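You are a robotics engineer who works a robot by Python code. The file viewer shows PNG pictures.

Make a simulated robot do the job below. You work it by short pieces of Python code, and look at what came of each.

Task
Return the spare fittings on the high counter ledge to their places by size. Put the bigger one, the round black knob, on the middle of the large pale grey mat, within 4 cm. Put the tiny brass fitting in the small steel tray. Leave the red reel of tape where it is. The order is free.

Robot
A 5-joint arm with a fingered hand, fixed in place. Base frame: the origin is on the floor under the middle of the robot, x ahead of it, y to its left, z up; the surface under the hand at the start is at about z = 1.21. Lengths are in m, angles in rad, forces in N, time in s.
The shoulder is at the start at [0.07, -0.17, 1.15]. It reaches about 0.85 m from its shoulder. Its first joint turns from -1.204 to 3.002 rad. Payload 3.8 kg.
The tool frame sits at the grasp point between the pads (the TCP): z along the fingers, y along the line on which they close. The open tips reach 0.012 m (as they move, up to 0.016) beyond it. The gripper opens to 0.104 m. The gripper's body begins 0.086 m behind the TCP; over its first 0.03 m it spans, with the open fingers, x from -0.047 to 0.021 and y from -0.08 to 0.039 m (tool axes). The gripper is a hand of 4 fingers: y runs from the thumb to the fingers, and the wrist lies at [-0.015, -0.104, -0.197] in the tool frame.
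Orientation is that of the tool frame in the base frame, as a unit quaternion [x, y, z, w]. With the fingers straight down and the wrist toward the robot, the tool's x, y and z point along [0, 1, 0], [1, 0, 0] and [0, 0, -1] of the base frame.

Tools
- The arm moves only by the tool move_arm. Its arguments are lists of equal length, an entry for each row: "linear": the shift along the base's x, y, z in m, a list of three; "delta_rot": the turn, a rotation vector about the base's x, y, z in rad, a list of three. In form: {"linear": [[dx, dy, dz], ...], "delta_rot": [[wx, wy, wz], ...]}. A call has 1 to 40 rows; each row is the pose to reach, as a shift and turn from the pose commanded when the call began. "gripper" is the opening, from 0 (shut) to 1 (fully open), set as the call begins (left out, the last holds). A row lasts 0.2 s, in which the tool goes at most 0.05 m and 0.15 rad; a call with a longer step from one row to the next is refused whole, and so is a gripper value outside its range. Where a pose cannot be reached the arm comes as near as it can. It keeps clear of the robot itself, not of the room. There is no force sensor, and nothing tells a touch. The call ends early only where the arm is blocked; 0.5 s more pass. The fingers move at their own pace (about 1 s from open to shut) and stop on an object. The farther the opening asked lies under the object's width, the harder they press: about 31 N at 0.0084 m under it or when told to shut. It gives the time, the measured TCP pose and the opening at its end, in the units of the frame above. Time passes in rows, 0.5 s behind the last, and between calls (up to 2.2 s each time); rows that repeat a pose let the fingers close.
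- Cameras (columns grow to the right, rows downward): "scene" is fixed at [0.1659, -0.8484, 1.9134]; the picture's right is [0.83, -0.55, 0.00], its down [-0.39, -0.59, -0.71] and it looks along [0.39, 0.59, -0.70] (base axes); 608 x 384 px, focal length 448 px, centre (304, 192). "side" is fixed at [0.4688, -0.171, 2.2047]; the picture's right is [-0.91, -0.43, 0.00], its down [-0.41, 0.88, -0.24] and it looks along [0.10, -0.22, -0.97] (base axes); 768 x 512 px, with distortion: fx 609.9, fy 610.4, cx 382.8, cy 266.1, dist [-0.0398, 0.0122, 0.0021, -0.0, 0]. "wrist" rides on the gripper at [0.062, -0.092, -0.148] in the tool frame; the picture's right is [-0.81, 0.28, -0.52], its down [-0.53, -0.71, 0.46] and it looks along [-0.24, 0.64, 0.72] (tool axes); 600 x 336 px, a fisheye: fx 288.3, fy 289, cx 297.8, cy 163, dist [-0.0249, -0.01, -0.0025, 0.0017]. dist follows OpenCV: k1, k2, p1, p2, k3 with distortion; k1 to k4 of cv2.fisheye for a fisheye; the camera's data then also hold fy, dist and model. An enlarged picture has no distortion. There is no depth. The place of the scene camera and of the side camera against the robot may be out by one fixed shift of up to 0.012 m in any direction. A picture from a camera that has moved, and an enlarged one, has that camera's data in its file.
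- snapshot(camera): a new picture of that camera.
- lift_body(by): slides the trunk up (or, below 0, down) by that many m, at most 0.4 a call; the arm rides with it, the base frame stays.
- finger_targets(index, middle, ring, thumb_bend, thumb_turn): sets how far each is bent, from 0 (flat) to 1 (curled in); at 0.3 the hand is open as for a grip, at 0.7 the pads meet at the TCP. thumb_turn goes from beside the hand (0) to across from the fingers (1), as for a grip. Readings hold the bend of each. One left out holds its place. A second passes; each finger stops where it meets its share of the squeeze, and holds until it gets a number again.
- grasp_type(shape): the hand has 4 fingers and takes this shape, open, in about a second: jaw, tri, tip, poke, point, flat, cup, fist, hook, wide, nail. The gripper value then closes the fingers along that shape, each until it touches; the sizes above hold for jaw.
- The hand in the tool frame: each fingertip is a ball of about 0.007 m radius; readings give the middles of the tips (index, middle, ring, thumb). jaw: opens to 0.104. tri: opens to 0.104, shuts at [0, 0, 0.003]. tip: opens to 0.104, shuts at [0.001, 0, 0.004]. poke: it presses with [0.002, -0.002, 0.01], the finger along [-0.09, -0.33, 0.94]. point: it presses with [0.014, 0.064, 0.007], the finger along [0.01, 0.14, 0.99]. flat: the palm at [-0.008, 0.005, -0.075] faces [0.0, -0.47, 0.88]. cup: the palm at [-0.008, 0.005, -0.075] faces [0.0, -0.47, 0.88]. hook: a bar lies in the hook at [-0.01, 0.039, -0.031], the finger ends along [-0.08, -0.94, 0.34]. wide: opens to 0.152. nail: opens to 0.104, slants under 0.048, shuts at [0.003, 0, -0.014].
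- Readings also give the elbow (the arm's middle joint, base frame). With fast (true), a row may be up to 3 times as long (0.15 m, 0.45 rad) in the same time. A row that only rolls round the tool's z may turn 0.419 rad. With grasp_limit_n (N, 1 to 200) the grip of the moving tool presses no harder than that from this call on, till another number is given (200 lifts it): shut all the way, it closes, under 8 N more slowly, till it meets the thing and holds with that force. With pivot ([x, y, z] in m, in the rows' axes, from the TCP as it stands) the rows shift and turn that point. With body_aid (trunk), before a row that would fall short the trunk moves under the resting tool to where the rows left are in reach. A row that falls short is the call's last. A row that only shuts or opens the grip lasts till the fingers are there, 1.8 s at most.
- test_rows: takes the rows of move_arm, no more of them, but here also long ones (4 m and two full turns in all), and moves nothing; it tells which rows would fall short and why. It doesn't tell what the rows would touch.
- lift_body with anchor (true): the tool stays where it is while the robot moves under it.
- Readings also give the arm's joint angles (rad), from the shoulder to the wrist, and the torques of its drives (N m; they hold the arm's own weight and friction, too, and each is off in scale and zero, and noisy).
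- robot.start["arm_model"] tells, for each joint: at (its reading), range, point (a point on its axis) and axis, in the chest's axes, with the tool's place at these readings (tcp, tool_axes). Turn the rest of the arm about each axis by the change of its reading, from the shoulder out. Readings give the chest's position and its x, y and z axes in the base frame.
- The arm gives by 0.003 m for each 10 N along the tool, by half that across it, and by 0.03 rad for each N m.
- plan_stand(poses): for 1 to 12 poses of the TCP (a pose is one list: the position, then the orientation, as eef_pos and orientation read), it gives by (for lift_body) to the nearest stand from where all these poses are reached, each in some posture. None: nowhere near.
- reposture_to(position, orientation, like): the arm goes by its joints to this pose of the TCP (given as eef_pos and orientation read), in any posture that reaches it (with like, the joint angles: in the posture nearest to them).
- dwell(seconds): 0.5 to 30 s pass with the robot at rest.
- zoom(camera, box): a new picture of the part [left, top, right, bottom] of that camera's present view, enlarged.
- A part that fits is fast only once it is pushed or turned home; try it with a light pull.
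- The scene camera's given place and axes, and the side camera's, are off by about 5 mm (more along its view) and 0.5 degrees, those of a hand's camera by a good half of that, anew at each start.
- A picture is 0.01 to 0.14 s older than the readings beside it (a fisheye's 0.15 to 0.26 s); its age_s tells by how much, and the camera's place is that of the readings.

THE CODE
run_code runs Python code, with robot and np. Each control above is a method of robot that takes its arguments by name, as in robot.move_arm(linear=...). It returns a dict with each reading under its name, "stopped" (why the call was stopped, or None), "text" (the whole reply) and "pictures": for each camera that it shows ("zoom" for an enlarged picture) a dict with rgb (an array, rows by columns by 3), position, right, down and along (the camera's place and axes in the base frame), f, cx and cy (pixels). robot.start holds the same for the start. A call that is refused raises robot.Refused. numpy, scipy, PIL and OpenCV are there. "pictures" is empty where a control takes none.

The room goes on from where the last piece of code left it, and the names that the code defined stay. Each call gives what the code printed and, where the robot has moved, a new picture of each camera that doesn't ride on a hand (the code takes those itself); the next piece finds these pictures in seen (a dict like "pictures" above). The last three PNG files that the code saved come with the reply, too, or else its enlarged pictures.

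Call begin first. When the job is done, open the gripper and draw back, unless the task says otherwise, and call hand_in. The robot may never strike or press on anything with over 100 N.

Request:
begin()

```text
The code runs in /workdir/runs/start0.
clock: 0.0
eef_pos: [0.5821, -0.1371, 1.4208]
orientation: [0.707, 0.707, 0.0, 0.0]
width: 0.1036
shape: jaw
bend: [0.3, 0.3, 0.3, 0.3, 0.97]
fingertips: [[0.0057, 0.0581, 0.003], [-0.0111, 0.0585, 0.0043], [-0.0277, 0.0585, 0.0005], [0.0, -0.0594, 0.0019]]
joint angles: [2.232, -0.03, 0.0, 0.422, 0.0, -2.011, 0.03]
joint torques: [22.08, 2.06, 0.01, 4.6, 0.03, 0.94, 0.35]
elbow: [0.3211, -0.1567, 1.381]
trunk travel left (down, up): [-0.603, 0.337]
chest position: [-0.0001, -0.0, 1.1498]
chest axes: [[1.0, 0.0004, -0.0001], [-0.0004, 1.0, 0.0001], [0.0001, -0.0001, 1.0]]
at 0 s; pictures: scene, side
```

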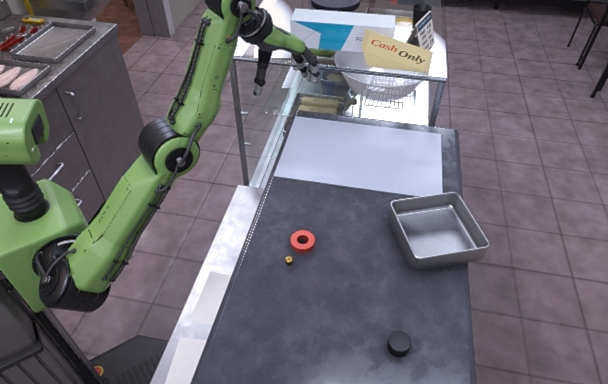

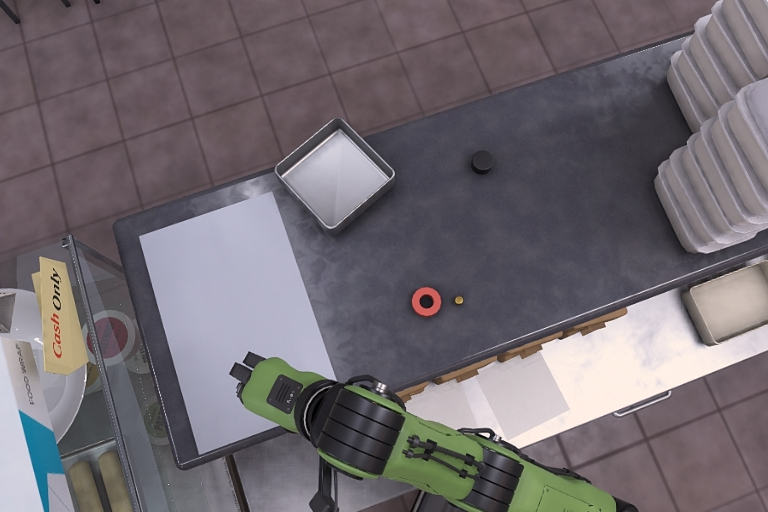

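```python
import numpy as np, cv2
from PIL import Image
s=robot.start
for k,v in s.items():
    if k not in('pictures','text'): print(k,v)
for k,v in s['pictures'].items():
    print(k,{a:b for a,b in v.items() if a!='rgb'})
z1=robot.zoom(camera='side',box=[400,270,490,330])
z2=robot.zoom(camera='scene',box=[265,220,335,275])
z3=robot.snapshot(camera='wrist')
for z in (z1,z2,z3):
    for k,v in z['pictures'].items():
        print(k,{a:b for a,b in v.items() if a!='rgb'},v['rgb'].shape)
Image.fromarray(z1['pictures']['zoom']['rgb']).save('a.png')
Image.fromarray(z2['pictures']['zoom']['rgb']).save('b.png')
Image.fromarray(z3['pictures']['wrist']['rgb']).save('c.png')
```

```text
stopped None
clock 0.0
eef_pos [0.5821, -0.1371, 1.4208]
orientation [0.707, 0.707, 0.0, 0.0]
width 0.1036
shape jaw
bend [0.3, 0.3, 0.3, 0.3, 0.97]
fingertips [[0.0057, 0.0581, 0.003], [-0.0111, 0.0585, 0.0043], [-0.0277, 0.0585, 0.0005], [0.0, -0.0594, 0.0019]]
joint angles [2.232, -0.03, 0.0, 0.422, 0.0, -2.011, 0.03]
joint torques [22.08, 2.06, 0.01, 4.6, 0.03, 0.94, 0.35]
elbow [0.3211, -0.1567, 1.381]
trunk travel left (down, up) [-0.603, 0.337]
chest position [-0.0001, -0.0, 1.1498]
chest axes [[1.0, 0.0004, -0.0001], [-0.0004, 1.0, 0.0001], [0.0001, -0.0001, 1.0]]
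arm_model {'at': [2.23297, -0.0295, 0.0, 0.42289, 0.0, -2.0101, 0.02915], 'range': [[-1.15192, 2.96706], [-0.40143, 2.56563], [0.0, 0.0], [0.03491, 2.51327], [0.0, 0.0], [-2.00713, 2.00713], [-3.00197, 3.00197]], 'point': [[0.0699, -0.1003, 0.0001], [0.0699, -0.1694, 0.0001], [0.1502, -0.1664, 0.0627], [0.3194, -0.1594, 0.2321], [0.3879, -0.1566, 0.2985], [0.4778, -0.1514, 0.4689], [0.5109, -0.1514, 0.425]], 'axis': [[0.0, -1.0, 0.0001], [0.6148, -0.0001, -0.7887], [0.0, 0.0, 0.0], [0.0232, -0.9996, 0.0182], [0.0, 0.0, 0.0], [0.0232, -0.9996, 0.0182], [0.6019, -0.0006, -0.7986]], 'slides': [False, False, False, False, False, False, False], 'tcp': [0.5823, -0.1365, 0.2717], 'tool_axes': [[0.0, 1.0, -0.0007], [1.0, 0.0, 0.0001], [0.0001, -0.0007, -1.0]]}
scene {'position': array([ 0.1659, -0.8484,  1.9134]), 'right': array([ 0.8339, -0.5519,  0.    ]), 'down': array([-0.3876, -0.5857, -0.7118]), 'along': array([ 0.3928,  0.5936, -0.7023]), 'f': 448.2, 'cx': 304.0, 'cy': 192.0, 'age_s': 0.081}
wrist {'position': array([ 0.4894, -0.0733,  1.5698]), 'right': array([ 0.276 , -0.8109,  0.5162]), 'down': array([-0.7142, -0.5324, -0.4545]), 'along': array([ 0.6433, -0.2432, -0.726 ]), 'f': 288.3, 'cx': 297.8, 'cy': 163.0, 'fy': 289.0, 'dist': array([-0.0249, -0.01  , -0.0025,  0.0017]), 'model': 'fisheye', 'age_s': 0.189}
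side {'position': array([ 0.4688, -0.171 ,  2.2047]), 'right': array([-0.9051, -0.4252,  0.    ]), 'down': array([-0.4125,  0.8782, -0.2421]), 'along': array([ 0.1029, -0.2191, -0.9702]), 'f': 609.9, 'cx': 382.8, 'cy': 266.1, 'fy': 610.4, 'dist': array([-0.0398,  0.0122,  0.0021, -0.    ,  0.    ]), 'model': 'radial', 'age_s': 0.076}
zoom {'position': array([ 0.4688, -0.171 ,  2.2047]), 'right': array([-0.9051, -0.4252,  0.    ]), 'down': array([-0.4125,  0.8782, -0.2421]), 'along': array([ 0.1029, -0.2191, -0.9702]), 'f': 5198.3, 'cx': -146.5, 'cy': -32.9, 'age_s': 0.076} (512, 768, 3)
zoom {'position': array([ 0.1659, -0.8484,  1.9134]), 'right': array([ 0.8339, -0.5519,  0.    ]), 'down': array([-0.3876, -0.5857, -0.7118]), 'along': array([ 0.3928,  0.5936, -0.7023]), 'f': 3129.2, 'cx': 331.9, 'cy': -195.5, 'age_s': 0.081} (384, 608, 3)
wrist {'position': array([ 0.4894, -0.0733,  1.5698]), 'right': array([ 0.276 , -0.8109,  0.5162]), 'down': array([-0.7142, -0.5324, -0.4545]), 'along': array([ 0.6433, -0.2432, -0.726 ]), 'f': 288.3, 'cx': 297.8, 'cy': 163.0, 'fy': 289.0, 'dist': array([-0.0249, -0.01  , -0.0025,  0.0017]), 'model': 'fisheye', 'age_s': 0.189} (336, 600, 3)
at 0 s; pictures: a.png, b.png, c.png
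```

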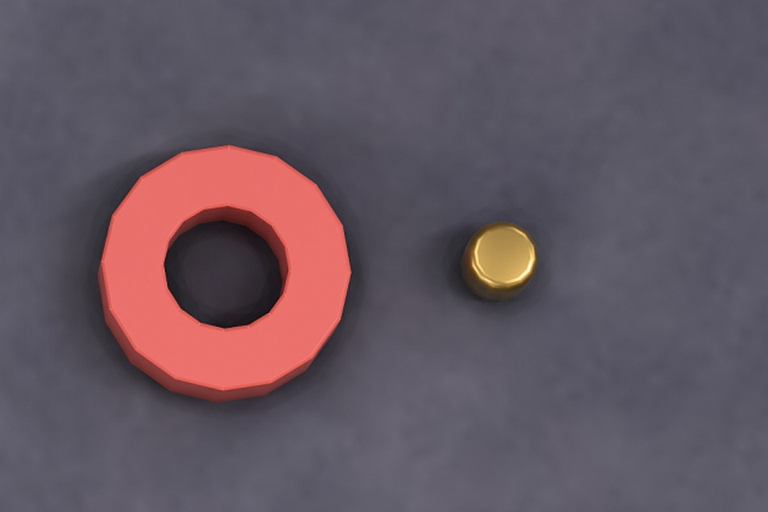

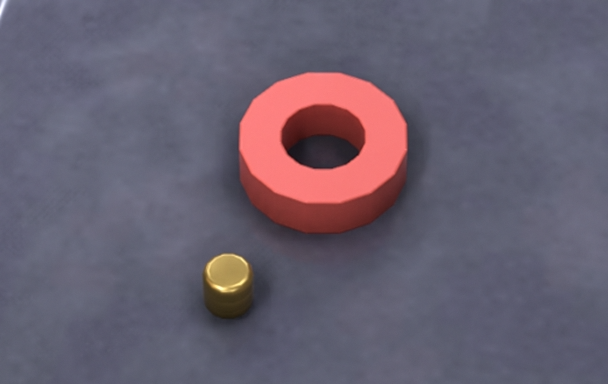

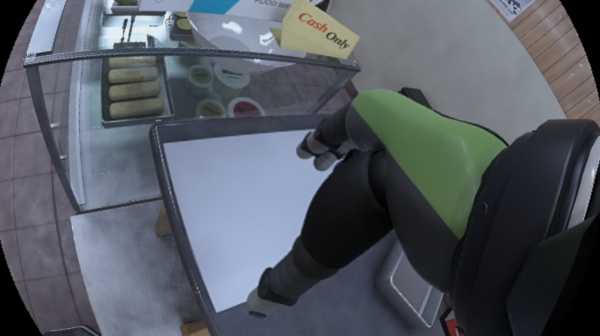

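```python
from scipy.spatial.transform import Rotation as R
def ray(c,u,v):
    fx=c['f']; fy=c.get('fy',fx)
    K=np.array([[fx,0,c['cx']],[0,fy,c['cy']],[0,0,1.]])
    p=np.array([[[u,v]]],float)
    if c.get('model')=='fisheye':
        x,y=cv2.fisheye.undistortPoints(p,K,np.array(c['dist'],float))[0,0]
    elif c.get('model')=='radial':
        x,y=cv2.undistortPoints(p,K,np.array(c['dist'],float))[0,0]
    else: x,y=(u-c['cx'])/fx,(v-c['cy'])/fy
    d=np.array(c['right'])*x+np.array(c['down'])*y+np.array(c['along'])
    return np.array(c['position'],float),d/np.linalg.norm(d)
def onz(c,u,v,z):
    o,d=ray(c,u,v); return o+d*(z-o[2])/d[2]
def tri(*rs):
    A=np.zeros((3,3));b=np.zeros(3)
    for o,d in rs:
        M=np.eye(3)-np.outer(d,d);A+=M;b+=M@o
    p=np.linalg.solve(A,b)
    return p,[np.linalg.norm(np.cross(p-o,d)) for o,d in rs]
def proj(c,P):
    q=np.array(P,float)-c['position']
    q=np.array([q@c['right'],q@c['down'],q@c['along']])
    fx=c['f']; fy=c.get('fy',fx)
    K=np.array([[fx,0,c['cx']],[0,fy,c['cy']],[0,0,1.]])
    if c.get('model')=='fisheye':
        return cv2.fisheye.projectPoints(q.reshape(1,1,3),np.zeros(3),np.zeros(3),K,np.array(c['dist'],float))[0].ravel()
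    return cv2.projectPoints(q.reshape(1,1,3),np.zeros(3),np.zeros(3),K,np.array(c.get('dist',np.zeros(5)),float))[0].ravel()
np.set_printoptions(precision=4,suppress=True)
A=z1['pictures']['zoom'];B=z2['pictures']['zoom']
print('brass top',tri(ray(A,503,254),ray(B,228.5,271)))
print('tape top',tri(ray(A,226,267),ray(B,323,137)))
SC=s['pictures']['scene'];SD=s['pictures']['side']
for n,a,b in [('mat',(139,236),(442,133)),('mat',(273,192),(442,195)),('mat',(199,453),(295,117))]:
    print(n,tri(ray(SD,*a),ray(SC,*b)))
def zm(cam,box,name=None):
    c=robot.zoom(camera=cam,box=box)['pictures']['zoom']
    if name: Image.fromarray(c['rgb']).save(name)
    return c
K1=zm('side',[440,135,530,195],'a.png')
K2=zm('scene',[365,320,435,365],'b.png')
T1=zm('side',[240,110,435,240],'c.png')
```

```text
brass top (array([ 0.4338, -0.3955,  1.2141]), [np.float64(0.0020493279770261476), np.float64(0.0020493279770262716)])
tape top (array([ 0.4814, -0.3703,  1.2145]), [np.float64(0.0018815210718270744), np.float64(0.0018815210718269898)])
mat (array([ 0.9774, -0.2673,  1.2073]), [np.float64(0.0010191857035931951), np.float64(0.0010191857035933337)])
mat (array([ 0.8027, -0.4339,  1.2158]), [np.float64(0.0013415199933073938), np.float64(0.0013415199933074985)])
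mat (array([0.7045, 0.0026, 1.2062]), [np.float64(0.003952889242392454), np.float64(0.003952889242392091)])
at 0 s; pictures: a.png, b.png, c.png
```

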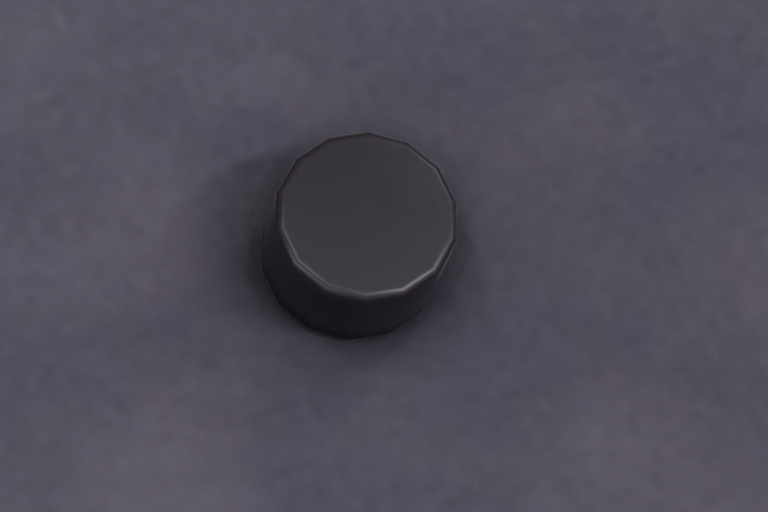

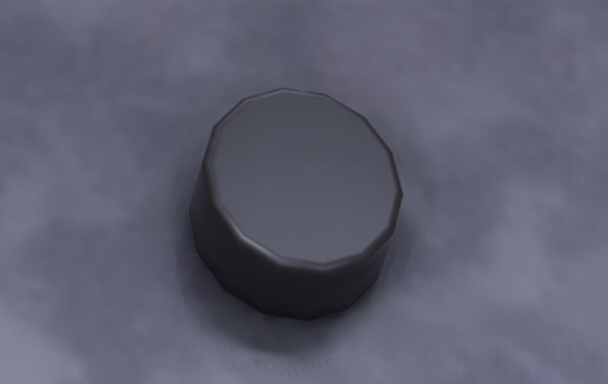

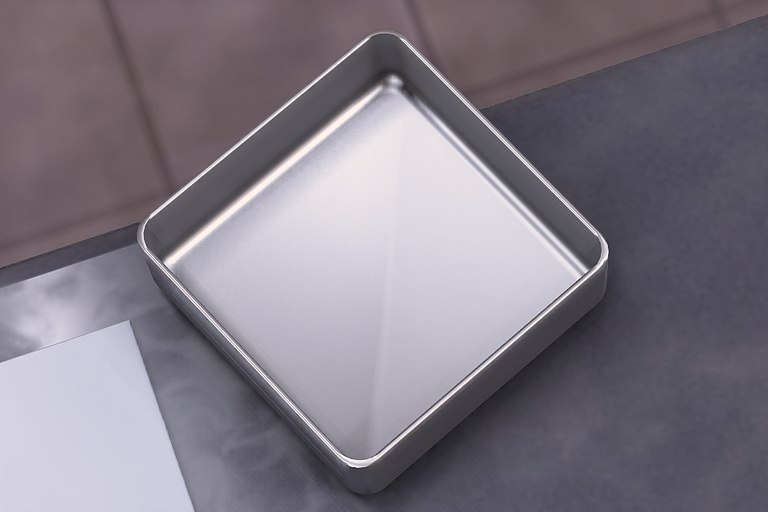

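```python
pk,e=tri(ray(K1,367,215),ray(K2,303,178));print('knob top',pk,e)
print('knob dia',np.linalg.norm(onz(K1,277,215,pk[2])-onz(K1,457,215,pk[2])), np.linalg.norm(onz(K2,203,170,pk[2])-onz(K2,403,190,pk[2])))
print('brass dia',np.linalg.norm(onz(A,468,254,1.214)-onz(A,538,254,1.214)),np.linalg.norm(onz(B,203,285,1.21)-onz(B,254,285,1.21)))
T2=zm('scene',[370,180,510,275],'a.png')
M1=zm('side',[60,180,480,480],'b.png')
M2=zm('scene',[260,95,470,215],'c.png')
```

```text
knob top [ 0.4949 -0.6406  1.2178] [np.float64(0.001186931108715305), np.float64(0.0011869311087153941)]
knob dia 0.037175749898773654 0.038330614904166616
brass dia 0.013563677388802974 0.014125171626979623
at 0 s; pictures: a.png, b.png, c.png
```

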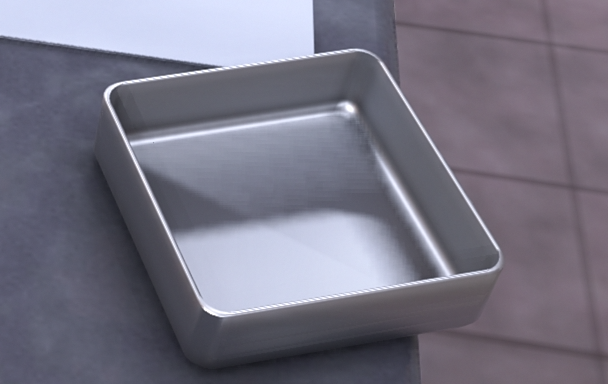

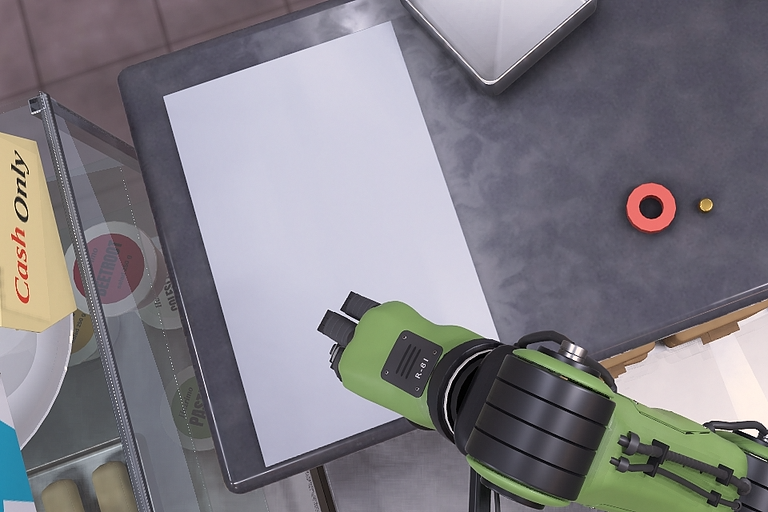

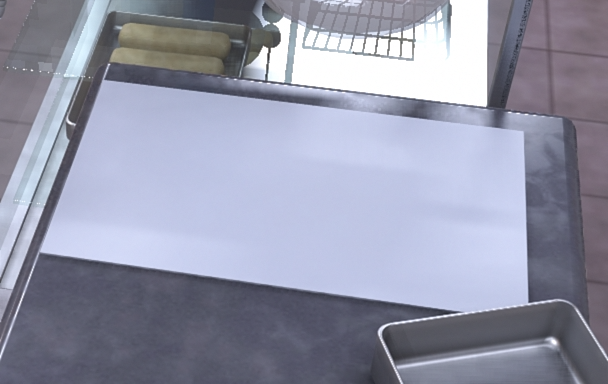

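```python
m1,e=tri(ray(M1,164,97),ray(M2,524,131));print(m1,e)
m2,e=tri(ray(M1,266,466),ray(M2,104,81));print(m2,e)
for z in (1.2,1.21):
    a=onz(M1,164,97,z);b=onz(M1,266,466,z);c=onz(M1,391,20,z);d=onz(M2,40,254,z)
    print(z,a,b,c,d,'centre',(b+c)/2,(a+d)/2)
tc=[]
for a,b in [((139,236),(366,51)),((385,32),(501,267)),((607,254),(213,314)),((358,465),(106,89))]:
    p,e=tri(ray(T1,*a),ray(T2,*b));print(p,e);tc.append(p)
print('tray',np.mean(tc,0))
def quat(yaw,tilt=0):
    # yaw: direction of tool y in base
    R0=R.from_quat([0.70710678,0.70710678,0,0])
    return (R.from_rotvec([0,0,yaw])*R.from_rotvec([0,-tilt,0])*R0).as_quat()
for n,p in [('brass',[0.434,-0.395,1.22]),('knob',[0.495,-0.64,1.22]),('tray',[0.70,-0.53,1.24]),('mat',[0.76,-0.22,1.22])]:
    for yaw in (-1.2,-0.9,-0.6,-0.3,0,0.3):
        r=robot.plan_stand(poses=[list(p)+list(quat(yaw))])
        print(n,yaw,r['text'][:150])
```

```text
[ 0.9769 -0.2664  1.2044] [np.float64(3.609326692732436e-05), np.float64(3.609326692732744e-05)]
[0.7052 0.003  1.2063] [np.float64(0.0018091874393176748), np.float64(0.0018091874393175872)]
1.2 [ 0.9791 -0.2668  1.2   ] [0.7083 0.0033 1.2   ] [ 0.8086 -0.439   1.2   ] [ 0.5345 -0.1628  1.2   ] centre [ 0.7585 -0.2179  1.2   ] [ 0.7568 -0.2148  1.2   ]
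1.21 [ 0.974  -0.2658  1.21  ] [0.706  0.0016 1.21  ] [ 0.8052 -0.4364  1.21  ] [ 0.5294 -0.1724  1.21  ] centre [ 0.7556 -0.2174  1.21  ] [ 0.7517 -0.2191  1.21  ]
[ 0.8072 -0.4621  1.2447] [np.float64(0.0005045760085610112), np.float64(0.0005045760085607098)]
[ 0.7553 -0.5961  1.2403] [np.float64(0.00024315718461692914), np.float64(0.00024315718461704743)]
[ 0.6216 -0.5419  1.2416] [np.float64(6.116318787798168e-05), np.float64(6.116318787801406e-05)]
[ 0.6747 -0.4088  1.2459] [np.float64(0.0012524236092336782), np.float64(0.0012524236092335457)]
tray [ 0.7147 -0.5022  1.2431]
brass -1.2 by: None
brass -0.9 by: None
brass -0.6 by: None
brass -0.3 by: None
brass 0 by: None
brass 0.3 by: None
knob -1.2 by: 0.1
knob -0.9 by: None
knob -0.6 by: None
knob -0.3 by: None
knob 0 by: None
knob 0.3 by: None
tray -1.2 by: None
tray -0.9 by: None
tray -0.6 by: None
tray -0.3 by: None
tray 0 by: None
tray 0.3 by: None
mat -1.2 by: None
mat -0.9 by: None
mat -0.6 by: None
mat -0.3 by: None
mat 0 by: None
mat 0.3 by: None
at 0 s; pictures: scene, side
```

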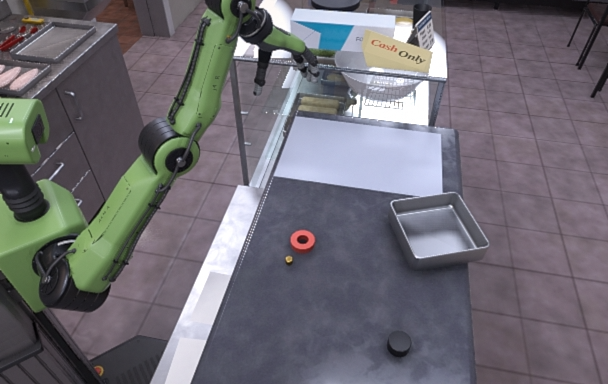

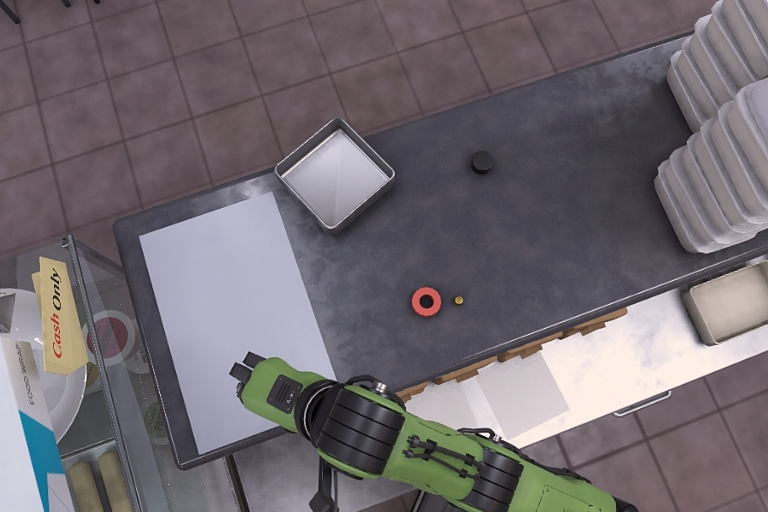

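```python
from scipy.optimize import least_squares
am=s['arm_model']
J=[0,1,3,5,6]
q0=np.array(am['at'])[J];rng=np.array(am['range'])[J];PT=np.array(am['point'])[J];AX=np.array(am['axis'])[J]
AX=AX/np.linalg.norm(AX,axis=1)[:,None]
TCP0=np.array(am['tcp']);RT0=np.array(am['tool_axes']).T
RT0=R.from_matrix(RT0).as_matrix()
def fk(q,h,full=False):
    Rm=np.eye(3);t=np.zeros(3);pts=[]
    for i in range(5):
        pts.append(Rm@PT[i]+t+[0,0,h])
        Ri=R.from_rotvec(AX[i]*(q[i]-q0[i])).as_matrix()
        t=t+Rm@(PT[i]-Ri@PT[i]);Rm=Rm@Ri
    p=Rm@TCP0+t+[0,0,h]
    if full: return p,Rm@RT0,np.array(pts)
    return p,Rm@RT0
def ikz(p,h,zdir=(0,0,-1),qi=None,w=0.3):
    zdir=np.array(zdir,float);zdir/=np.linalg.norm(zdir)
    def f(q):
        P,Rm=fk(q,h);return np.r_[P-p,w*(Rm[:,2]-zdir)]
    qi=np.clip(q0 if qi is None else qi,rng[:,0]+1e-3,rng[:,1]-1e-3)
    r=least_squares(f,qi,bounds=(rng[:,0],rng[:,1]))
    return r.x,np.linalg.norm(r.fun)
def yawof(Rm): return np.arctan2(Rm[1,1],Rm[0,1])
TG={'brass':[0.434,-0.395,1.22],'knob':[0.495,-0.64,1.22],'tray':[0.705,-0.50,1.23],'mat':[0.755,-0.218,1.22]}
for n,p in TG.items():
    for h in (1.15,1.2,1.25,1.3,1.35,1.4,1.45,1.48):
        q,e=ikz(np.array(p),h,qi=np.array([1.5,0.4,1.0,-1.5,0]))
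        P,Rm,pts=fk(q,h,True)
        print(n,h,q.round(2),round(e,4),'yaw',round(yawof(Rm),2),'elbow',pts[2].round(2),'wrist',pts[3].round(2))
```

```text
brass 1.15 [ 2.29  0.59  0.03 -2.01 -0.95] 0.1336 yaw 0.46 elbow [ 0.26 -0.36  1.36] wrist [ 0.45 -0.52  1.5 ]
brass 1.2 [ 1.06  0.63  1.75 -2.01  0.31] 0.1705 yaw -0.75 elbow [ 0.32 -0.37  1.09] wrist [ 0.45 -0.36  1.35]
brass 1.25 [ 0.79  0.65  1.98 -2.01  0.5 ] 0.1568 yaw -0.79 elbow [ 0.28 -0.37  1.08] wrist [ 0.43 -0.32  1.32]
brass 1.3 [ 0.6   0.66  2.11 -2.01  0.64] 0.1369 yaw -0.82 elbow [ 0.25 -0.38  1.09] wrist [ 0.4  -0.3   1.32]
brass 1.35 [ 0.45  0.66  2.19 -2.01  0.75] 0.1129 yaw -0.86 elbow [ 0.21 -0.38  1.12] wrist [ 0.39 -0.29  1.33]
brass 1.4 [ 0.34  0.66  2.21 -2.01  0.85] 0.0866 yaw -0.91 elbow [ 0.19 -0.38  1.16] wrist [ 0.38 -0.29  1.35]
brass 1.45 [ 0.26  0.65  2.2  -2.01  0.96] 0.059 yaw -0.98 elbow [ 0.17 -0.37  1.2 ] wrist [ 0.38 -0.29  1.37]
brass 1.48 [ 0.22  0.64  2.18 -2.01  1.02] 0.0424 yaw -1.04 elbow [ 0.16 -0.37  1.22] wrist [ 0.38 -0.29  1.38]
knob 1.15 [ 1.72  0.84  0.8  -1.84 -0.19] 0.0 yaw -0.68 elbow [ 0.29 -0.42  1.21] wrist [ 0.4  -0.59  1.42]
knob 1.2 [ 1.45  0.87  1.03 -1.89  0.15] 0.0 yaw -0.99 elbow [ 0.29 -0.43  1.2 ] wrist [ 0.43 -0.56  1.42]
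knob 1.25 [ 1.26  0.89  1.14 -1.9   0.41] 0.0 yaw -1.21 elbow [ 0.28 -0.43  1.21] wrist [ 0.44 -0.55  1.42]
knob 1.3 [ 1.1   0.9   1.18 -1.9   0.63] 0.0 yaw -1.37 elbow [ 0.27 -0.44  1.23] wrist [ 0.46 -0.54  1.42]
knob 1.35 [ 0.97  0.89  1.19 -1.88  0.82] 0.0 yaw -1.5 elbow [ 0.26 -0.43  1.25] wrist [ 0.47 -0.54  1.42]
knob 1.4 [ 0.87  0.88  1.18 -1.85  0.97] 0.0 yaw -1.6 elbow [ 0.26 -0.43  1.28] wrist [ 0.48 -0.54  1.42]
knob 1.45 [ 0.78  0.85  1.14 -1.79  1.09] 0.0 yaw -1.67 elbow [ 0.25 -0.42  1.31] wrist [ 0.49 -0.53  1.42]
knob 1.48 [ 0.74  0.83  1.11 -1.74  1.14] 0.0 yaw -1.69 elbow [ 0.25 -0.42  1.33] wrist [ 0.49 -0.53  1.42]
tray 1.15 [ 1.9   0.5   0.28 -1.43 -0.23] 0.0414 yaw -0.3 elbow [ 0.34 -0.33  1.28] wrist [ 0.56 -0.47  1.4 ]
tray 1.2 [ 1.83  0.5   0.27 -1.38 -0.19] 0.0248 yaw -0.34 elbow [ 0.35 -0.33  1.31] wrist [ 0.58 -0.47  1.41]
tray 1.25 [ 1.76  0.5   0.25 -1.33 -0.14] 0.0109 yaw -0.38 elbow [ 0.36 -0.33  1.33] wrist [ 0.59 -0.47  1.42]
tray 1.3 [ 1.68  0.5   0.24 -1.26 -0.09] 0.0001 yaw -0.43 elbow [ 0.36 -0.33  1.36] wrist [ 0.6  -0.47  1.43]
tray 1.35 [ 1.42  0.5   0.56 -1.36  0.12] 0.0 yaw -0.59 elbow [ 0.37 -0.33  1.34] wrist [ 0.61 -0.45  1.43]
tray 1.4 [ 1.3   0.5   0.63 -1.32  0.21] 0.0 yaw -0.65 elbow [ 0.37 -0.33  1.35] wrist [ 0.61 -0.45  1.43]
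tray 1.45 [ 1.21  0.49  0.63 -1.25  0.28] 0.0 yaw -0.69 elbow [ 0.36 -0.33  1.37] wrist [ 0.61 -0.45  1.43]
tray 1.48 [ 1.17  0.48  0.6  -1.19  0.31] 0.0 yaw -0.7 elbow [ 0.36 -0.33  1.39] wrist [ 0.62 -0.44  1.43]
mat 1.15 [ 1.91  0.09  0.2  -1.44 -0.05] 0.0123 yaw -0.05 elbow [ 0.38 -0.2   1.29] wrist [ 0.64 -0.23  1.41]
mat 1.2 [ 1.74  0.09  0.42 -1.51 -0.02] 0.0 yaw -0.07 elbow [ 0.4  -0.2   1.28] wrist [ 0.65 -0.23  1.42]
mat 1.25 [ 1.53  0.09  0.7  -1.59  0.01] 0.0 yaw -0.1 elbow [ 0.41 -0.2   1.27] wrist [ 0.65 -0.22  1.42]
mat 1.3 [ 1.39  0.09  0.84 -1.58  0.03] 0.0 yaw -0.11 elbow [ 0.41 -0.2   1.27] wrist [ 0.65 -0.22  1.42]
mat 1.35 [ 1.27  0.09  0.92 -1.54  0.05] 0.0 yaw -0.13 elbow [ 0.4  -0.2   1.28] wrist [ 0.65 -0.22  1.42]
mat 1.4 [ 1.17  0.09  0.95 -1.47  0.06] 0.0 yaw -0.13 elbow [ 0.39 -0.2   1.3 ] wrist [ 0.65 -0.22  1.42]
mat 1.45 [ 1.09  0.09  0.94 -1.38  0.07] 0.0 yaw -0.14 elbow [ 0.38 -0.2   1.32] wrist [ 0.65 -0.22  1.42]
mat 1.48 [ 1.04  0.09  0.92 -1.32  0.08] 0.0 yaw -0.14 elbow [ 0.38 -0.2   1.34] wrist [ 0.65 -0.22  1.42]
at 0 s; pictures: none, as the robot has not moved
```

```python
from scipy.optimize import minimize
def mintilt(p,h,qi,margin=0.03):
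    cons={'type':'eq','fun':lambda q:fk(q,h)[0]-p}
    r=minimize(lambda q:1+fk(q,h)[1][2,2],qi,bounds=[(a+margin,b-margin) for a,b in rng],constraints=cons,method='SLSQP',options={'ftol':1e-10,'maxiter':200})
    return r.x,r.success
rs=np.random.RandomState(0)
p=np.array(TG['brass'])
for h in (1.0,1.1,1.2,1.35,1.42,1.45,1.48):
    sol=[]
    for k in range(12):
        q,ok=mintilt(p,h,rs.uniform(rng[:,0],rng[:,1]))
        if ok and not any(np.abs(q-a).max()<0.05 for a in sol): sol.append(q)
    for q in sol:
        P,Rm,pts=fk(q,h,True)
        t=np.arccos(-Rm[2,2])
        if t<0.9: print(h,q.round(2),'tilt',round(t,3),'z',Rm[:,2].round(2),'y',Rm[:,1].round(2),'elbow',pts[2].round(2),'wrist',pts[3].round(2))
for uv in [(180,468),(400,392),(600,318),(760,258),(115,222),(690,250),(657,185),(680,35)]:
    print(uv,onz(SD,*uv,1.2))
```

```text
1.0 [-0.4   2.51  0.49  1.98 -2.97] tilt 0.798 z [-0.26  0.67 -0.7 ] y [ 0.89 -0.12 -0.44] elbow [ 0.2  -0.37  1.24] wrist [ 0.39 -0.52  1.4 ]
1.0 [-0.19  2.54  0.79  1.72  2.1 ] tilt 0.054 z [ 0.03  0.04 -1.  ] y [0.7  0.71 0.05] elbow [ 0.15 -0.36  1.27] wrist [ 0.36 -0.49  1.41]
1.1 [-0.3   2.46  0.97  1.8   1.56] tilt 0.0 z [ 0.  0. -1.] y [0.22 0.97 0.  ] elbow [ 0.18 -0.38  1.34] wrist [ 0.43 -0.5   1.42]
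1.2 [-0.52  2.42  1.03  1.91  1.05] tilt 0.095 z [-0.04  0.09 -1.  ] y [-0.25  0.96  0.09] elbow [ 0.22 -0.39  1.41] wrist [ 0.48 -0.51  1.41]
1.35 [-0.75  2.31  1.17  1.67  0.88] tilt 0.195 z [-0.09  0.17 -0.98] y [-0.24  0.95  0.19] elbow [ 0.25 -0.42  1.5 ] wrist [ 0.49 -0.52  1.39]
1.42 [-0.87  2.28  1.23  1.5   0.81] tilt 0.158 z [-0.07  0.14 -0.99] y [-0.22  0.96  0.15] elbow [ 0.26 -0.43  1.54] wrist [ 0.49 -0.52  1.4 ]
1.45 [-0.91  2.28  1.26  1.4   0.79] tilt 0.125 z [-0.06  0.11 -0.99] y [-0.21  0.97  0.12] elbow [ 0.26 -0.43  1.56] wrist [ 0.48 -0.52  1.4 ]
1.48 [-0.95  2.27  1.3   1.29  0.77] tilt 0.082 z [-0.04  0.07 -1.  ] y [-0.18  0.98  0.08] elbow [ 0.27 -0.43  1.58] wrist [ 0.47 -0.51  1.41]
(180, 468) [0.7258 0.0349 1.2   ]
(400, 392) [ 0.4612 -0.2201  1.2   ]
(600, 318) [ 0.2091 -0.4716  1.2   ]
(760, 258) [-0.008  -0.6889  1.2   ]
(115, 222) [ 1.0317 -0.2715  1.2   ]
(690, 250) [ 0.1078 -0.6498  1.2   ]
(657, 185) [ 0.1986 -0.739   1.2   ]
(680, 35) [ 0.2556 -1.0509  1.2   ]
at 0 s; pictures: none, as the robot has not moved
```

```python
def mintilt(p,h,qi,margin=0.03):
    def f(q):
        P,Rm=fk(q,h);return np.r_[100*(P-p),Rm[:,2]-[0,0,-1]]
    r=least_squares(f,np.clip(qi,rng[:,0]+margin+1e-4,rng[:,1]-margin-1e-4),bounds=(rng[:,0]+margin,rng[:,1]-margin))
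    return r.x,np.linalg.norm(r.fun[:3])/100
for h in (1.35,1.42,1.45,1.47,1.485):
  for z in (1.22,1.26,1.32):
    q,e=mintilt(np.array([0.434,-0.395,z]),h,np.array([0.3,0.65,2.1,-1.9,1.0]))
    P,Rm,pts=fk(q,h,True)
    t=np.arccos(-Rm[2,2])
    print(h,z,q.round(2),round(e,4),'tilt',round(t,3),'z',Rm[:,2].round(2),'y',Rm[:,1].round(2),'elbow',pts[2].round(2),'wrist',pts[3].round(2))
```

```text
1.35 1.22 [ 0.36  0.77  2.48 -1.98 -0.08] 0.0097 tilt 0.821 z [ 0.11 -0.72 -0.68] y [ 0.98 -0.05  0.21] elbow [ 0.18 -0.41  1.13] wrist [ 0.32 -0.26  1.34]
1.35 1.26 [ 0.45  0.77  2.48 -1.98 -0.23] 0.0193 tilt 0.923 z [ 0.16 -0.78 -0.6 ] y [0.98 0.02 0.22] elbow [ 0.2  -0.41  1.14] wrist [ 0.32 -0.26  1.36]
1.35 1.32 [ 0.61  0.78  2.48 -1.98 -0.28] 0.0275 tilt 0.998 z [ 0.23 -0.81 -0.54] y [0.94 0.05 0.33] elbow [ 0.23 -0.41  1.17] wrist [ 0.31 -0.26  1.4 ]
1.42 1.22 [ 0.16  0.83  2.45 -1.98  1.  ] 0.0001 tilt 0.382 z [ 0.23 -0.3  -0.93] y [ 0.61 -0.7   0.37] elbow [ 0.14 -0.42  1.2 ] wrist [ 0.31 -0.27  1.36]
1.42 1.26 [ 0.27  0.81  2.48 -1.98  0.37] 0.0027 tilt 0.6 z [ 0.12 -0.55 -0.83] y [ 0.88 -0.32  0.35] elbow [ 0.16 -0.41  1.2 ] wrist [ 0.31 -0.27  1.39]
1.42 1.32 [ 0.43  0.77  2.48 -1.98 -0.21] 0.0172 tilt 0.905 z [ 0.14 -0.77 -0.62] y [0.98 0.02 0.21] elbow [ 0.2  -0.41  1.21] wrist [ 0.32 -0.26  1.43]
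1.45 1.22 [ 0.14  0.78  2.39 -1.98  1.02] 0.0001 tilt 0.301 z [ 0.17 -0.24 -0.96] y [ 0.59 -0.75  0.3 ] elbow [ 0.13 -0.41  1.22] wrist [ 0.33 -0.28  1.38]
1.45 1.26 [ 0.17  0.85  2.47 -1.98  0.99] 0.0001 tilt 0.409 z [ 0.25 -0.31 -0.92] y [ 0.61 -0.68  0.4 ] elbow [ 0.14 -0.42  1.23] wrist [ 0.31 -0.27  1.4 ]
1.45 1.32 [ 0.36  0.77  2.48 -1.98 -0.08] 0.0097 tilt 0.821 z [ 0.11 -0.72 -0.68] y [ 0.98 -0.05  0.21] elbow [ 0.18 -0.41  1.23] wrist [ 0.32 -0.26  1.44]
1.47 1.22 [ 0.13  0.75  2.34 -1.98  1.03] 0.0001 tilt 0.246 z [ 0.13 -0.21 -0.97] y [ 0.57 -0.79  0.24] elbow [ 0.13 -0.4   1.23] wrist [ 0.34 -0.28  1.39]
1.47 1.26 [ 0.15  0.82  2.43 -1.98  1.  ] 0.0001 tilt 0.355 z [ 0.21 -0.28 -0.94] y [ 0.6  -0.72  0.35] elbow [ 0.13 -0.42  1.25] wrist [ 0.32 -0.27  1.41]
1.47 1.32 [ 0.31  0.79  2.48 -1.98  0.16] 0.0046 tilt 0.696 z [ 0.1  -0.63 -0.77] y [ 0.94 -0.19  0.28] elbow [ 0.17 -0.41  1.25] wrist [ 0.31 -0.26  1.45]
1.485 1.22 [ 0.13  0.73  2.3  -1.98  1.05] 0.0001 tilt 0.206 z [ 0.1  -0.18 -0.98] y [ 0.55 -0.81  0.2 ] elbow [ 0.13 -0.4   1.24] wrist [ 0.34 -0.28  1.39]
1.485 1.26 [ 0.14  0.79  2.4  -1.98  1.01] 0.0001 tilt 0.314 z [ 0.18 -0.25 -0.95] y [ 0.59 -0.74  0.31] elbow [ 0.13 -0.41  1.25] wrist [ 0.33 -0.28  1.42]
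1.485 1.32 [ 0.25  0.82  2.48 -1.98  0.5 ] 0.002 tilt 0.55 z [ 0.14 -0.5  -0.85] y [ 0.84 -0.4   0.37] elbow [ 0.16 -0.42  1.27] wrist [ 0.31 -0.27  1.45]
at 0 s; pictures: none, as the robot has not moved
```

```python
def hold(g=None,n=3,**kw):
    if g is not None: kw['gripper']=g
    return robot.move_arm(linear=[[0,0,0]]*n,delta_rot=[[0,0,0]]*n,**kw)
r=robot.grasp_type(shape='tip');print(r['text'])
for g in (0.6,0.4,0.3,0.2,0.13):
    r=hold(g);print(g,r['width'],r['bend'],r['fingertips'])
    if g==0.3: H1=zm('scene',[240,20,340,110],'a.png')
r=robot.grasp_type(shape='nail');print(r['width'],r['bend'],r['fingertips'])
for g in (0.6,0.4,0.3,0.2,0.13):
    r=hold(g);print(g,r['width'],r['bend'],r['fingertips'])
    if g==0.3: H2=zm('scene',[240,20,340,110],'b.png')
print(r['text'])
```

```text
clock: 0.9
eef_pos: [0.582, -0.1375, 1.4209]
orientation: [0.707, 0.707, 0.0, 0.0]
width: 0.0987
shape: tip
bend: [0.31, 0.9, 0.92, 0.3, 0.97]
fingertips: [[0.0002, 0.058, 0.0017], [-0.0091, -0.0036, -0.0417], [-0.0255, -0.0072, -0.0504], [0.0, -0.0594, 0.0019]]
joint angles: [2.232, -0.03, 0.0, 0.422, 0.0, -2.011, 0.03]
joint torques: [22.67, 1.57, -0.28, 4.63, -0.06, 0.91, 0.32]
elbow: [0.3183, -0.1578, 1.3805]
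trunk travel left (down, up): [-0.603, 0.337]
chest position: [-0.0002, -0.0, 1.1498]
chest axes: [[1.0, -0.0001, 0.0], [0.0001, 1.0, 0.0001], [0.0, -0.0001, 1.0]]
0.6 0.0603 [0.46, 0.93, 0.95, 0.47, 1.0] [[0.0011, 0.0393, 0.004], [-0.0099, -0.0042, -0.0474], [-0.0252, -0.0083, -0.0564], [-0.0001, -0.0385, 0.0032]]
0.4 0.0412 [0.53, 0.93, 0.95, 0.54, 1.0] [[-0.0002, 0.0275, 0.0039], [-0.0099, -0.0042, -0.0474], [-0.0245, -0.007, -0.055], [-0.0005, -0.0298, 0.0025]]
0.3 0.0295 [0.58, 0.93, 0.95, 0.58, 1.0] [[0.0002, 0.021, 0.0032], [-0.0099, -0.0042, -0.0474], [-0.0249, -0.0068, -0.056], [0.0002, -0.0217, 0.0024]]
0.2 0.0198 [0.63, 0.93, 0.95, 0.62, 1.0] [[0.0007, 0.0161, 0.0038], [-0.0099, -0.0042, -0.0474], [-0.025, -0.0064, -0.0544], [0.0003, -0.0169, 0.0033]]
0.13 0.0125 [0.64, 0.93, 0.95, 0.65, 1.0] [[0.0013, 0.0121, 0.0042], [-0.0099, -0.0042, -0.0474], [-0.0253, -0.0069, -0.0555], [-0.0005, -0.0149, 0.0034]]
0.0979 [0.31, 0.93, 0.95, 0.33, 0.97] [[0.0003, 0.0575, 0.0029], [-0.0099, -0.0042, -0.0474], [-0.0253, -0.0069, -0.0555], [-0.0001, -0.0582, 0.0022]]
0.6 0.0623 [0.49, 0.93, 0.95, 0.38, 1.0] [[-0.0001, 0.0375, -0.0037], [-0.0099, -0.0042, -0.0474], [-0.0245, -0.0071, -0.0548], [0.0002, -0.0384, -0.0038]]
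0.4 0.0427 [0.64, 0.93, 0.95, 0.42, 1.0] [[0.0013, 0.0285, -0.0139], [-0.0099, -0.0042, -0.0474], [-0.0245, -0.0071, -0.0548], [0.0005, -0.0283, -0.0149]]
0.3 0.0315 [0.7, 0.93, 0.95, 0.5, 1.0] [[0.0024, 0.0223, -0.0142], [-0.0099, -0.0042, -0.0474], [-0.0256, -0.0065, -0.0554], [0.001, -0.023, -0.0157]]
0.2 0.0204 [0.72, 0.93, 0.95, 0.5, 1.0] [[0.0018, 0.0183, -0.0149], [-0.0097, -0.0037, -0.0487], [-0.0256, -0.0065, -0.0554], [0.0024, -0.018, -0.015]]
0.13 0.0132 [0.73, 0.93, 0.95, 0.5, 1.0] [[0.0033, 0.0136, -0.0133], [-0.0079, -0.0035, -0.0463], [-0.0252, -0.007, -0.0555], [0.0027, -0.0138, -0.0147]]
clock: 15.7
eef_pos: [0.582, -0.1374, 1.4208]
orientation: [0.707, 0.707, 0.0, 0.0]
width: 0.0132
shape: nail
bend: [0.73, 0.93, 0.95, 0.5, 1.0]
fingertips: [[0.0033, 0.0136, -0.0133], [-0.0079, -0.0035, -0.0463], [-0.0252, -0.007, -0.0555], [0.0027, -0.0138, -0.0147]]
joint angles: [2.232, -0.03, 0.0, 0.422, 0.0, -2.011, 0.03]
joint torques: [22.05, 1.82, 0.09, 4.6, -0.01, 0.89, 0.31]
elbow: [0.3183, -0.1578, 1.3805]
joints allow a turn about the tool's z of: [0.0, 0.0]
trunk travel left (down, up): [-0.603, 0.337]
chest position: [-0.0001, -0.0, 1.1498]
chest axes: [[1.0, 0.0, -0.0001], [0.0, 1.0, 0.0001], [0.0001, -0.0001, 1.0]]
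at 16 s; pictures: scene, side, a.png, b.png
```

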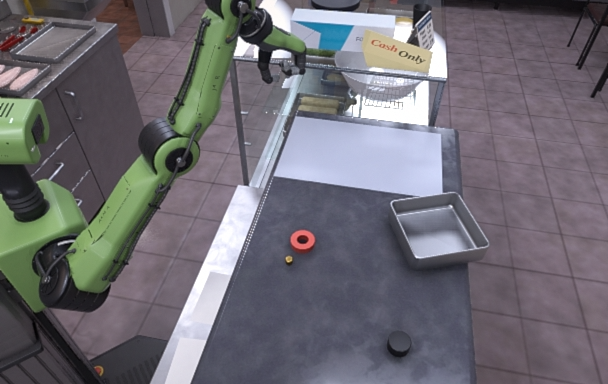

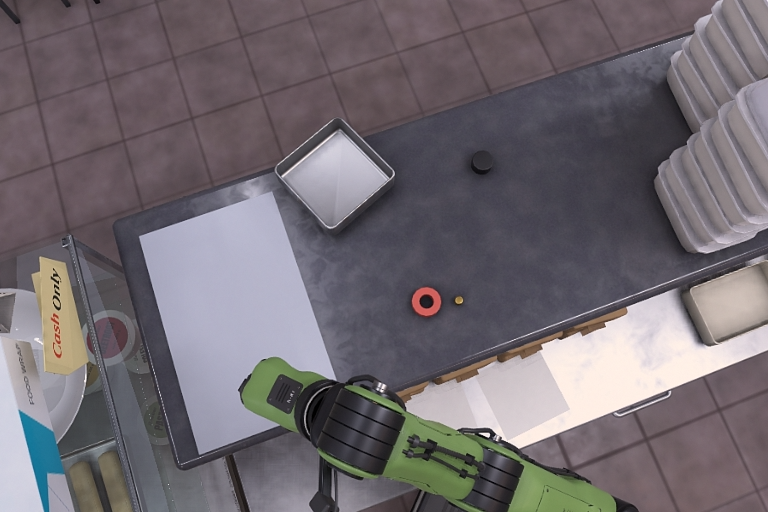

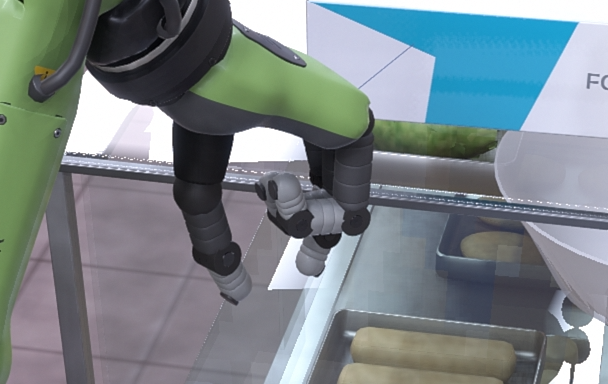

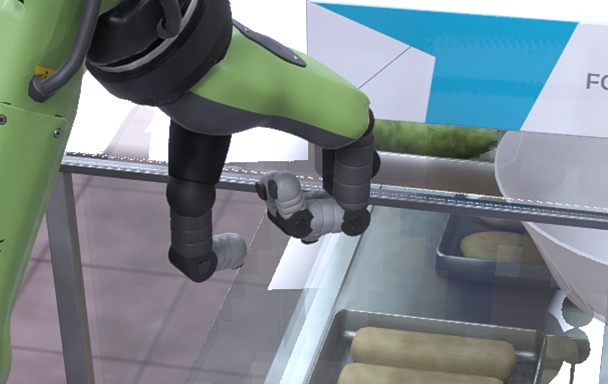

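```python
st={}
def upd(r):
    st['r']=r;st['p']=np.array(r['eef_pos']);st['R']=R.from_quat(r['orientation']).as_matrix()
    st['q']=np.array(r['joint angles'])[J];st['h']=r['chest position'][2]
    return r
def show(r=None):
    r=r or st['r']
    Rm=R.from_quat(r['orientation']).as_matrix()
    print('p',r['eef_pos'],'z',Rm[:,2].round(3),'y',Rm[:,1].round(3),'w',r['width'],'h',r['chest position'][2],'stopped',r['stopped'])
    print('  q',r['joint angles'],'tq',r['joint torques'],'elbow',r['elbow'],'tips',r['fingertips'][0],r['fingertips'][3])
def rows_from(poses):
    lin=[list(map(float,P-st['p'])) for P,Rm in poses]
    rot=[list(map(float,R.from_matrix(Rm@st['R'].T).as_rotvec())) for P,Rm in poses]
    return lin,rot
def qpath(qs,h=None,ds=0.03,dr=0.09):
    h=st['h'] if h is None else h
    out=[];qa=st['q']
    for qb in qs:
        fine=[fk(qa+(qb-qa)*t,h) for t in np.linspace(0,1,21)]
        mp=max(np.linalg.norm(b[0]-a[0]) for a,b in zip(fine,fine[1:]))*20
        mr=max(R.from_matrix(b[1]@a[1].T).magnitude() for a,b in zip(fine,fine[1:]))*20
        n=int(max(1,np.ceil(mp/ds),np.ceil(mr/dr)))
        out+=[fk(qa+(qb-qa)*t,h) for t in np.linspace(0,1,n+1)[1:]];qa=qb
    return out
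def go(poses,test=True,**kw):
    lin,rot=rows_from(poses)
    r=upd(robot.move_arm(linear=lin,delta_rot=rot,**kw));show(r)
    t=r['text']
    extra=[l for l in t.split('\n') if not any(l.startswith(k) for k in ('clock','eef_pos','orientation','width','shape','bend','fingertips','joint','elbow','trunk travel','chest'))]
    if extra: print('  ',extra)
    return r
def tst(poses):
    lin,rot=rows_from(poses);print(robot.test_rows(linear=lin,delta_rot=rot)['text'])
robot.grasp_type(shape='jaw')
r=upd(robot.lift_body(by=0.31));show()
print(fk(st['q'],st['h']))
qk,e=ikz(np.array([0.495,-0.64,1.30]),st['h'],qi=np.array([0.8,0.85,1.1,-1.8,1.1]));print(qk,e)
ps=qpath([qk]);print(len(ps))
for P,Rm in ps[::3]: print(P,Rm[:,2])
tst(ps)
```

```text
p [0.5811, -0.1364, 1.7322] z [ 0.  0. -1.] y [1. 0. 0.] w 0.0973 h 1.4597 stopped None
  q [2.234, -0.03, 0.0, 0.422, 0.0, -2.011, 0.028] tq [22.52, 2.48, 0.12, 4.32, 0.01, 1.07, 0.19] elbow [0.3178, -0.1603, 1.693] tips [0.0064, 0.0592, 0.0037] [0.001, -0.0597, 0.0016]
(array([ 0.5819, -0.1363,  1.7316]), array([[-0.0013,  1.    , -0.0007],
       [ 1.    ,  0.0013, -0.0017],
       [-0.0017, -0.0007, -1.    ]]))
[ 0.9091  0.8842  1.1854 -1.865   0.9107] 1.6577821779471182e-12
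27
[ 0.5959 -0.1545  1.7149] [-0.015   0.0387 -0.9991]
[ 0.6307 -0.2114  1.6597] [-0.0444  0.1468 -0.9882]
[ 0.6532 -0.2709  1.5987] [-0.0533  0.2308 -0.9715]
[ 0.6619 -0.3318  1.5352] [-0.045   0.2859 -0.9572]
[ 0.6563 -0.3929  1.4732] [-0.0256  0.3086 -0.9508]
[ 0.6373 -0.4529  1.4164] [-0.0031  0.2977 -0.9546]
[ 0.6069 -0.5103  1.3683] [ 0.0146  0.2538 -0.9671]
[ 0.5681 -0.5637  1.3316] [ 0.0211  0.1793 -0.9836]
[ 0.5245 -0.6117  1.3081] [ 0.0132  0.0787 -0.9968]
every row is in reach
fingertips at the last pose, as now bent (base frame): [[0.503, -0.699, 1.297], [0.486, -0.699, 1.296], [0.469, -0.7, 1.3], [0.496, -0.58, 1.299]]
at 21 s; pictures: scene, side
```

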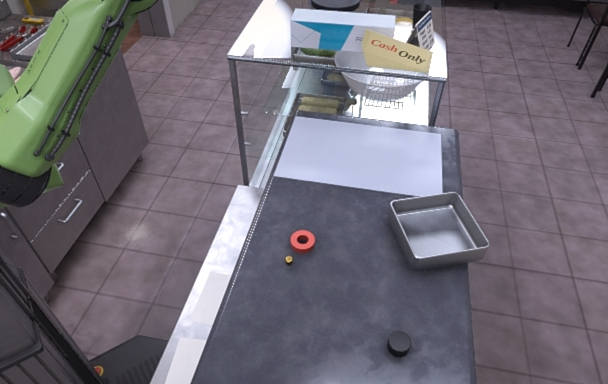

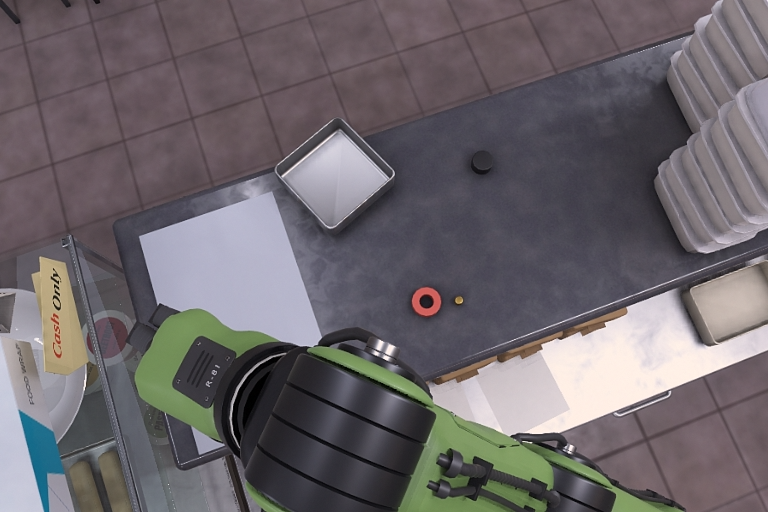

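```python
go(ps)
print(fk(st['q'],st['h'])[0])
W=robot.snapshot(camera='wrist')['pictures']['wrist'];Image.fromarray(W['rgb']).resize((1200,672),Image.LANCZOS).save('c.png')
Z1=zm('scene',[330,220,490,370],'a.png')
Z2=zm('side',[400,90,580,230],'b.png')
```

```text
p [0.497, -0.6387, 1.2997] z [-0.002  0.004 -1.   ] y [ 0.012 -1.    -0.004] w 0.0973 h 1.4605 stopped None
  q [0.913, 0.881, 0.0, 1.185, 0.0, -1.864, 0.906] tq [19.42, 11.81, -0.08, 4.96, -0.03, 0.71, 0.21] elbow [0.26, -0.4333, 1.3528] tips [0.0064, 0.0592, 0.0037] [0.001, -0.0597, 0.0016]
[ 0.4967 -0.6387  1.3015]
at 30 s; pictures: scene, side, c.png, a.png, b.png
```

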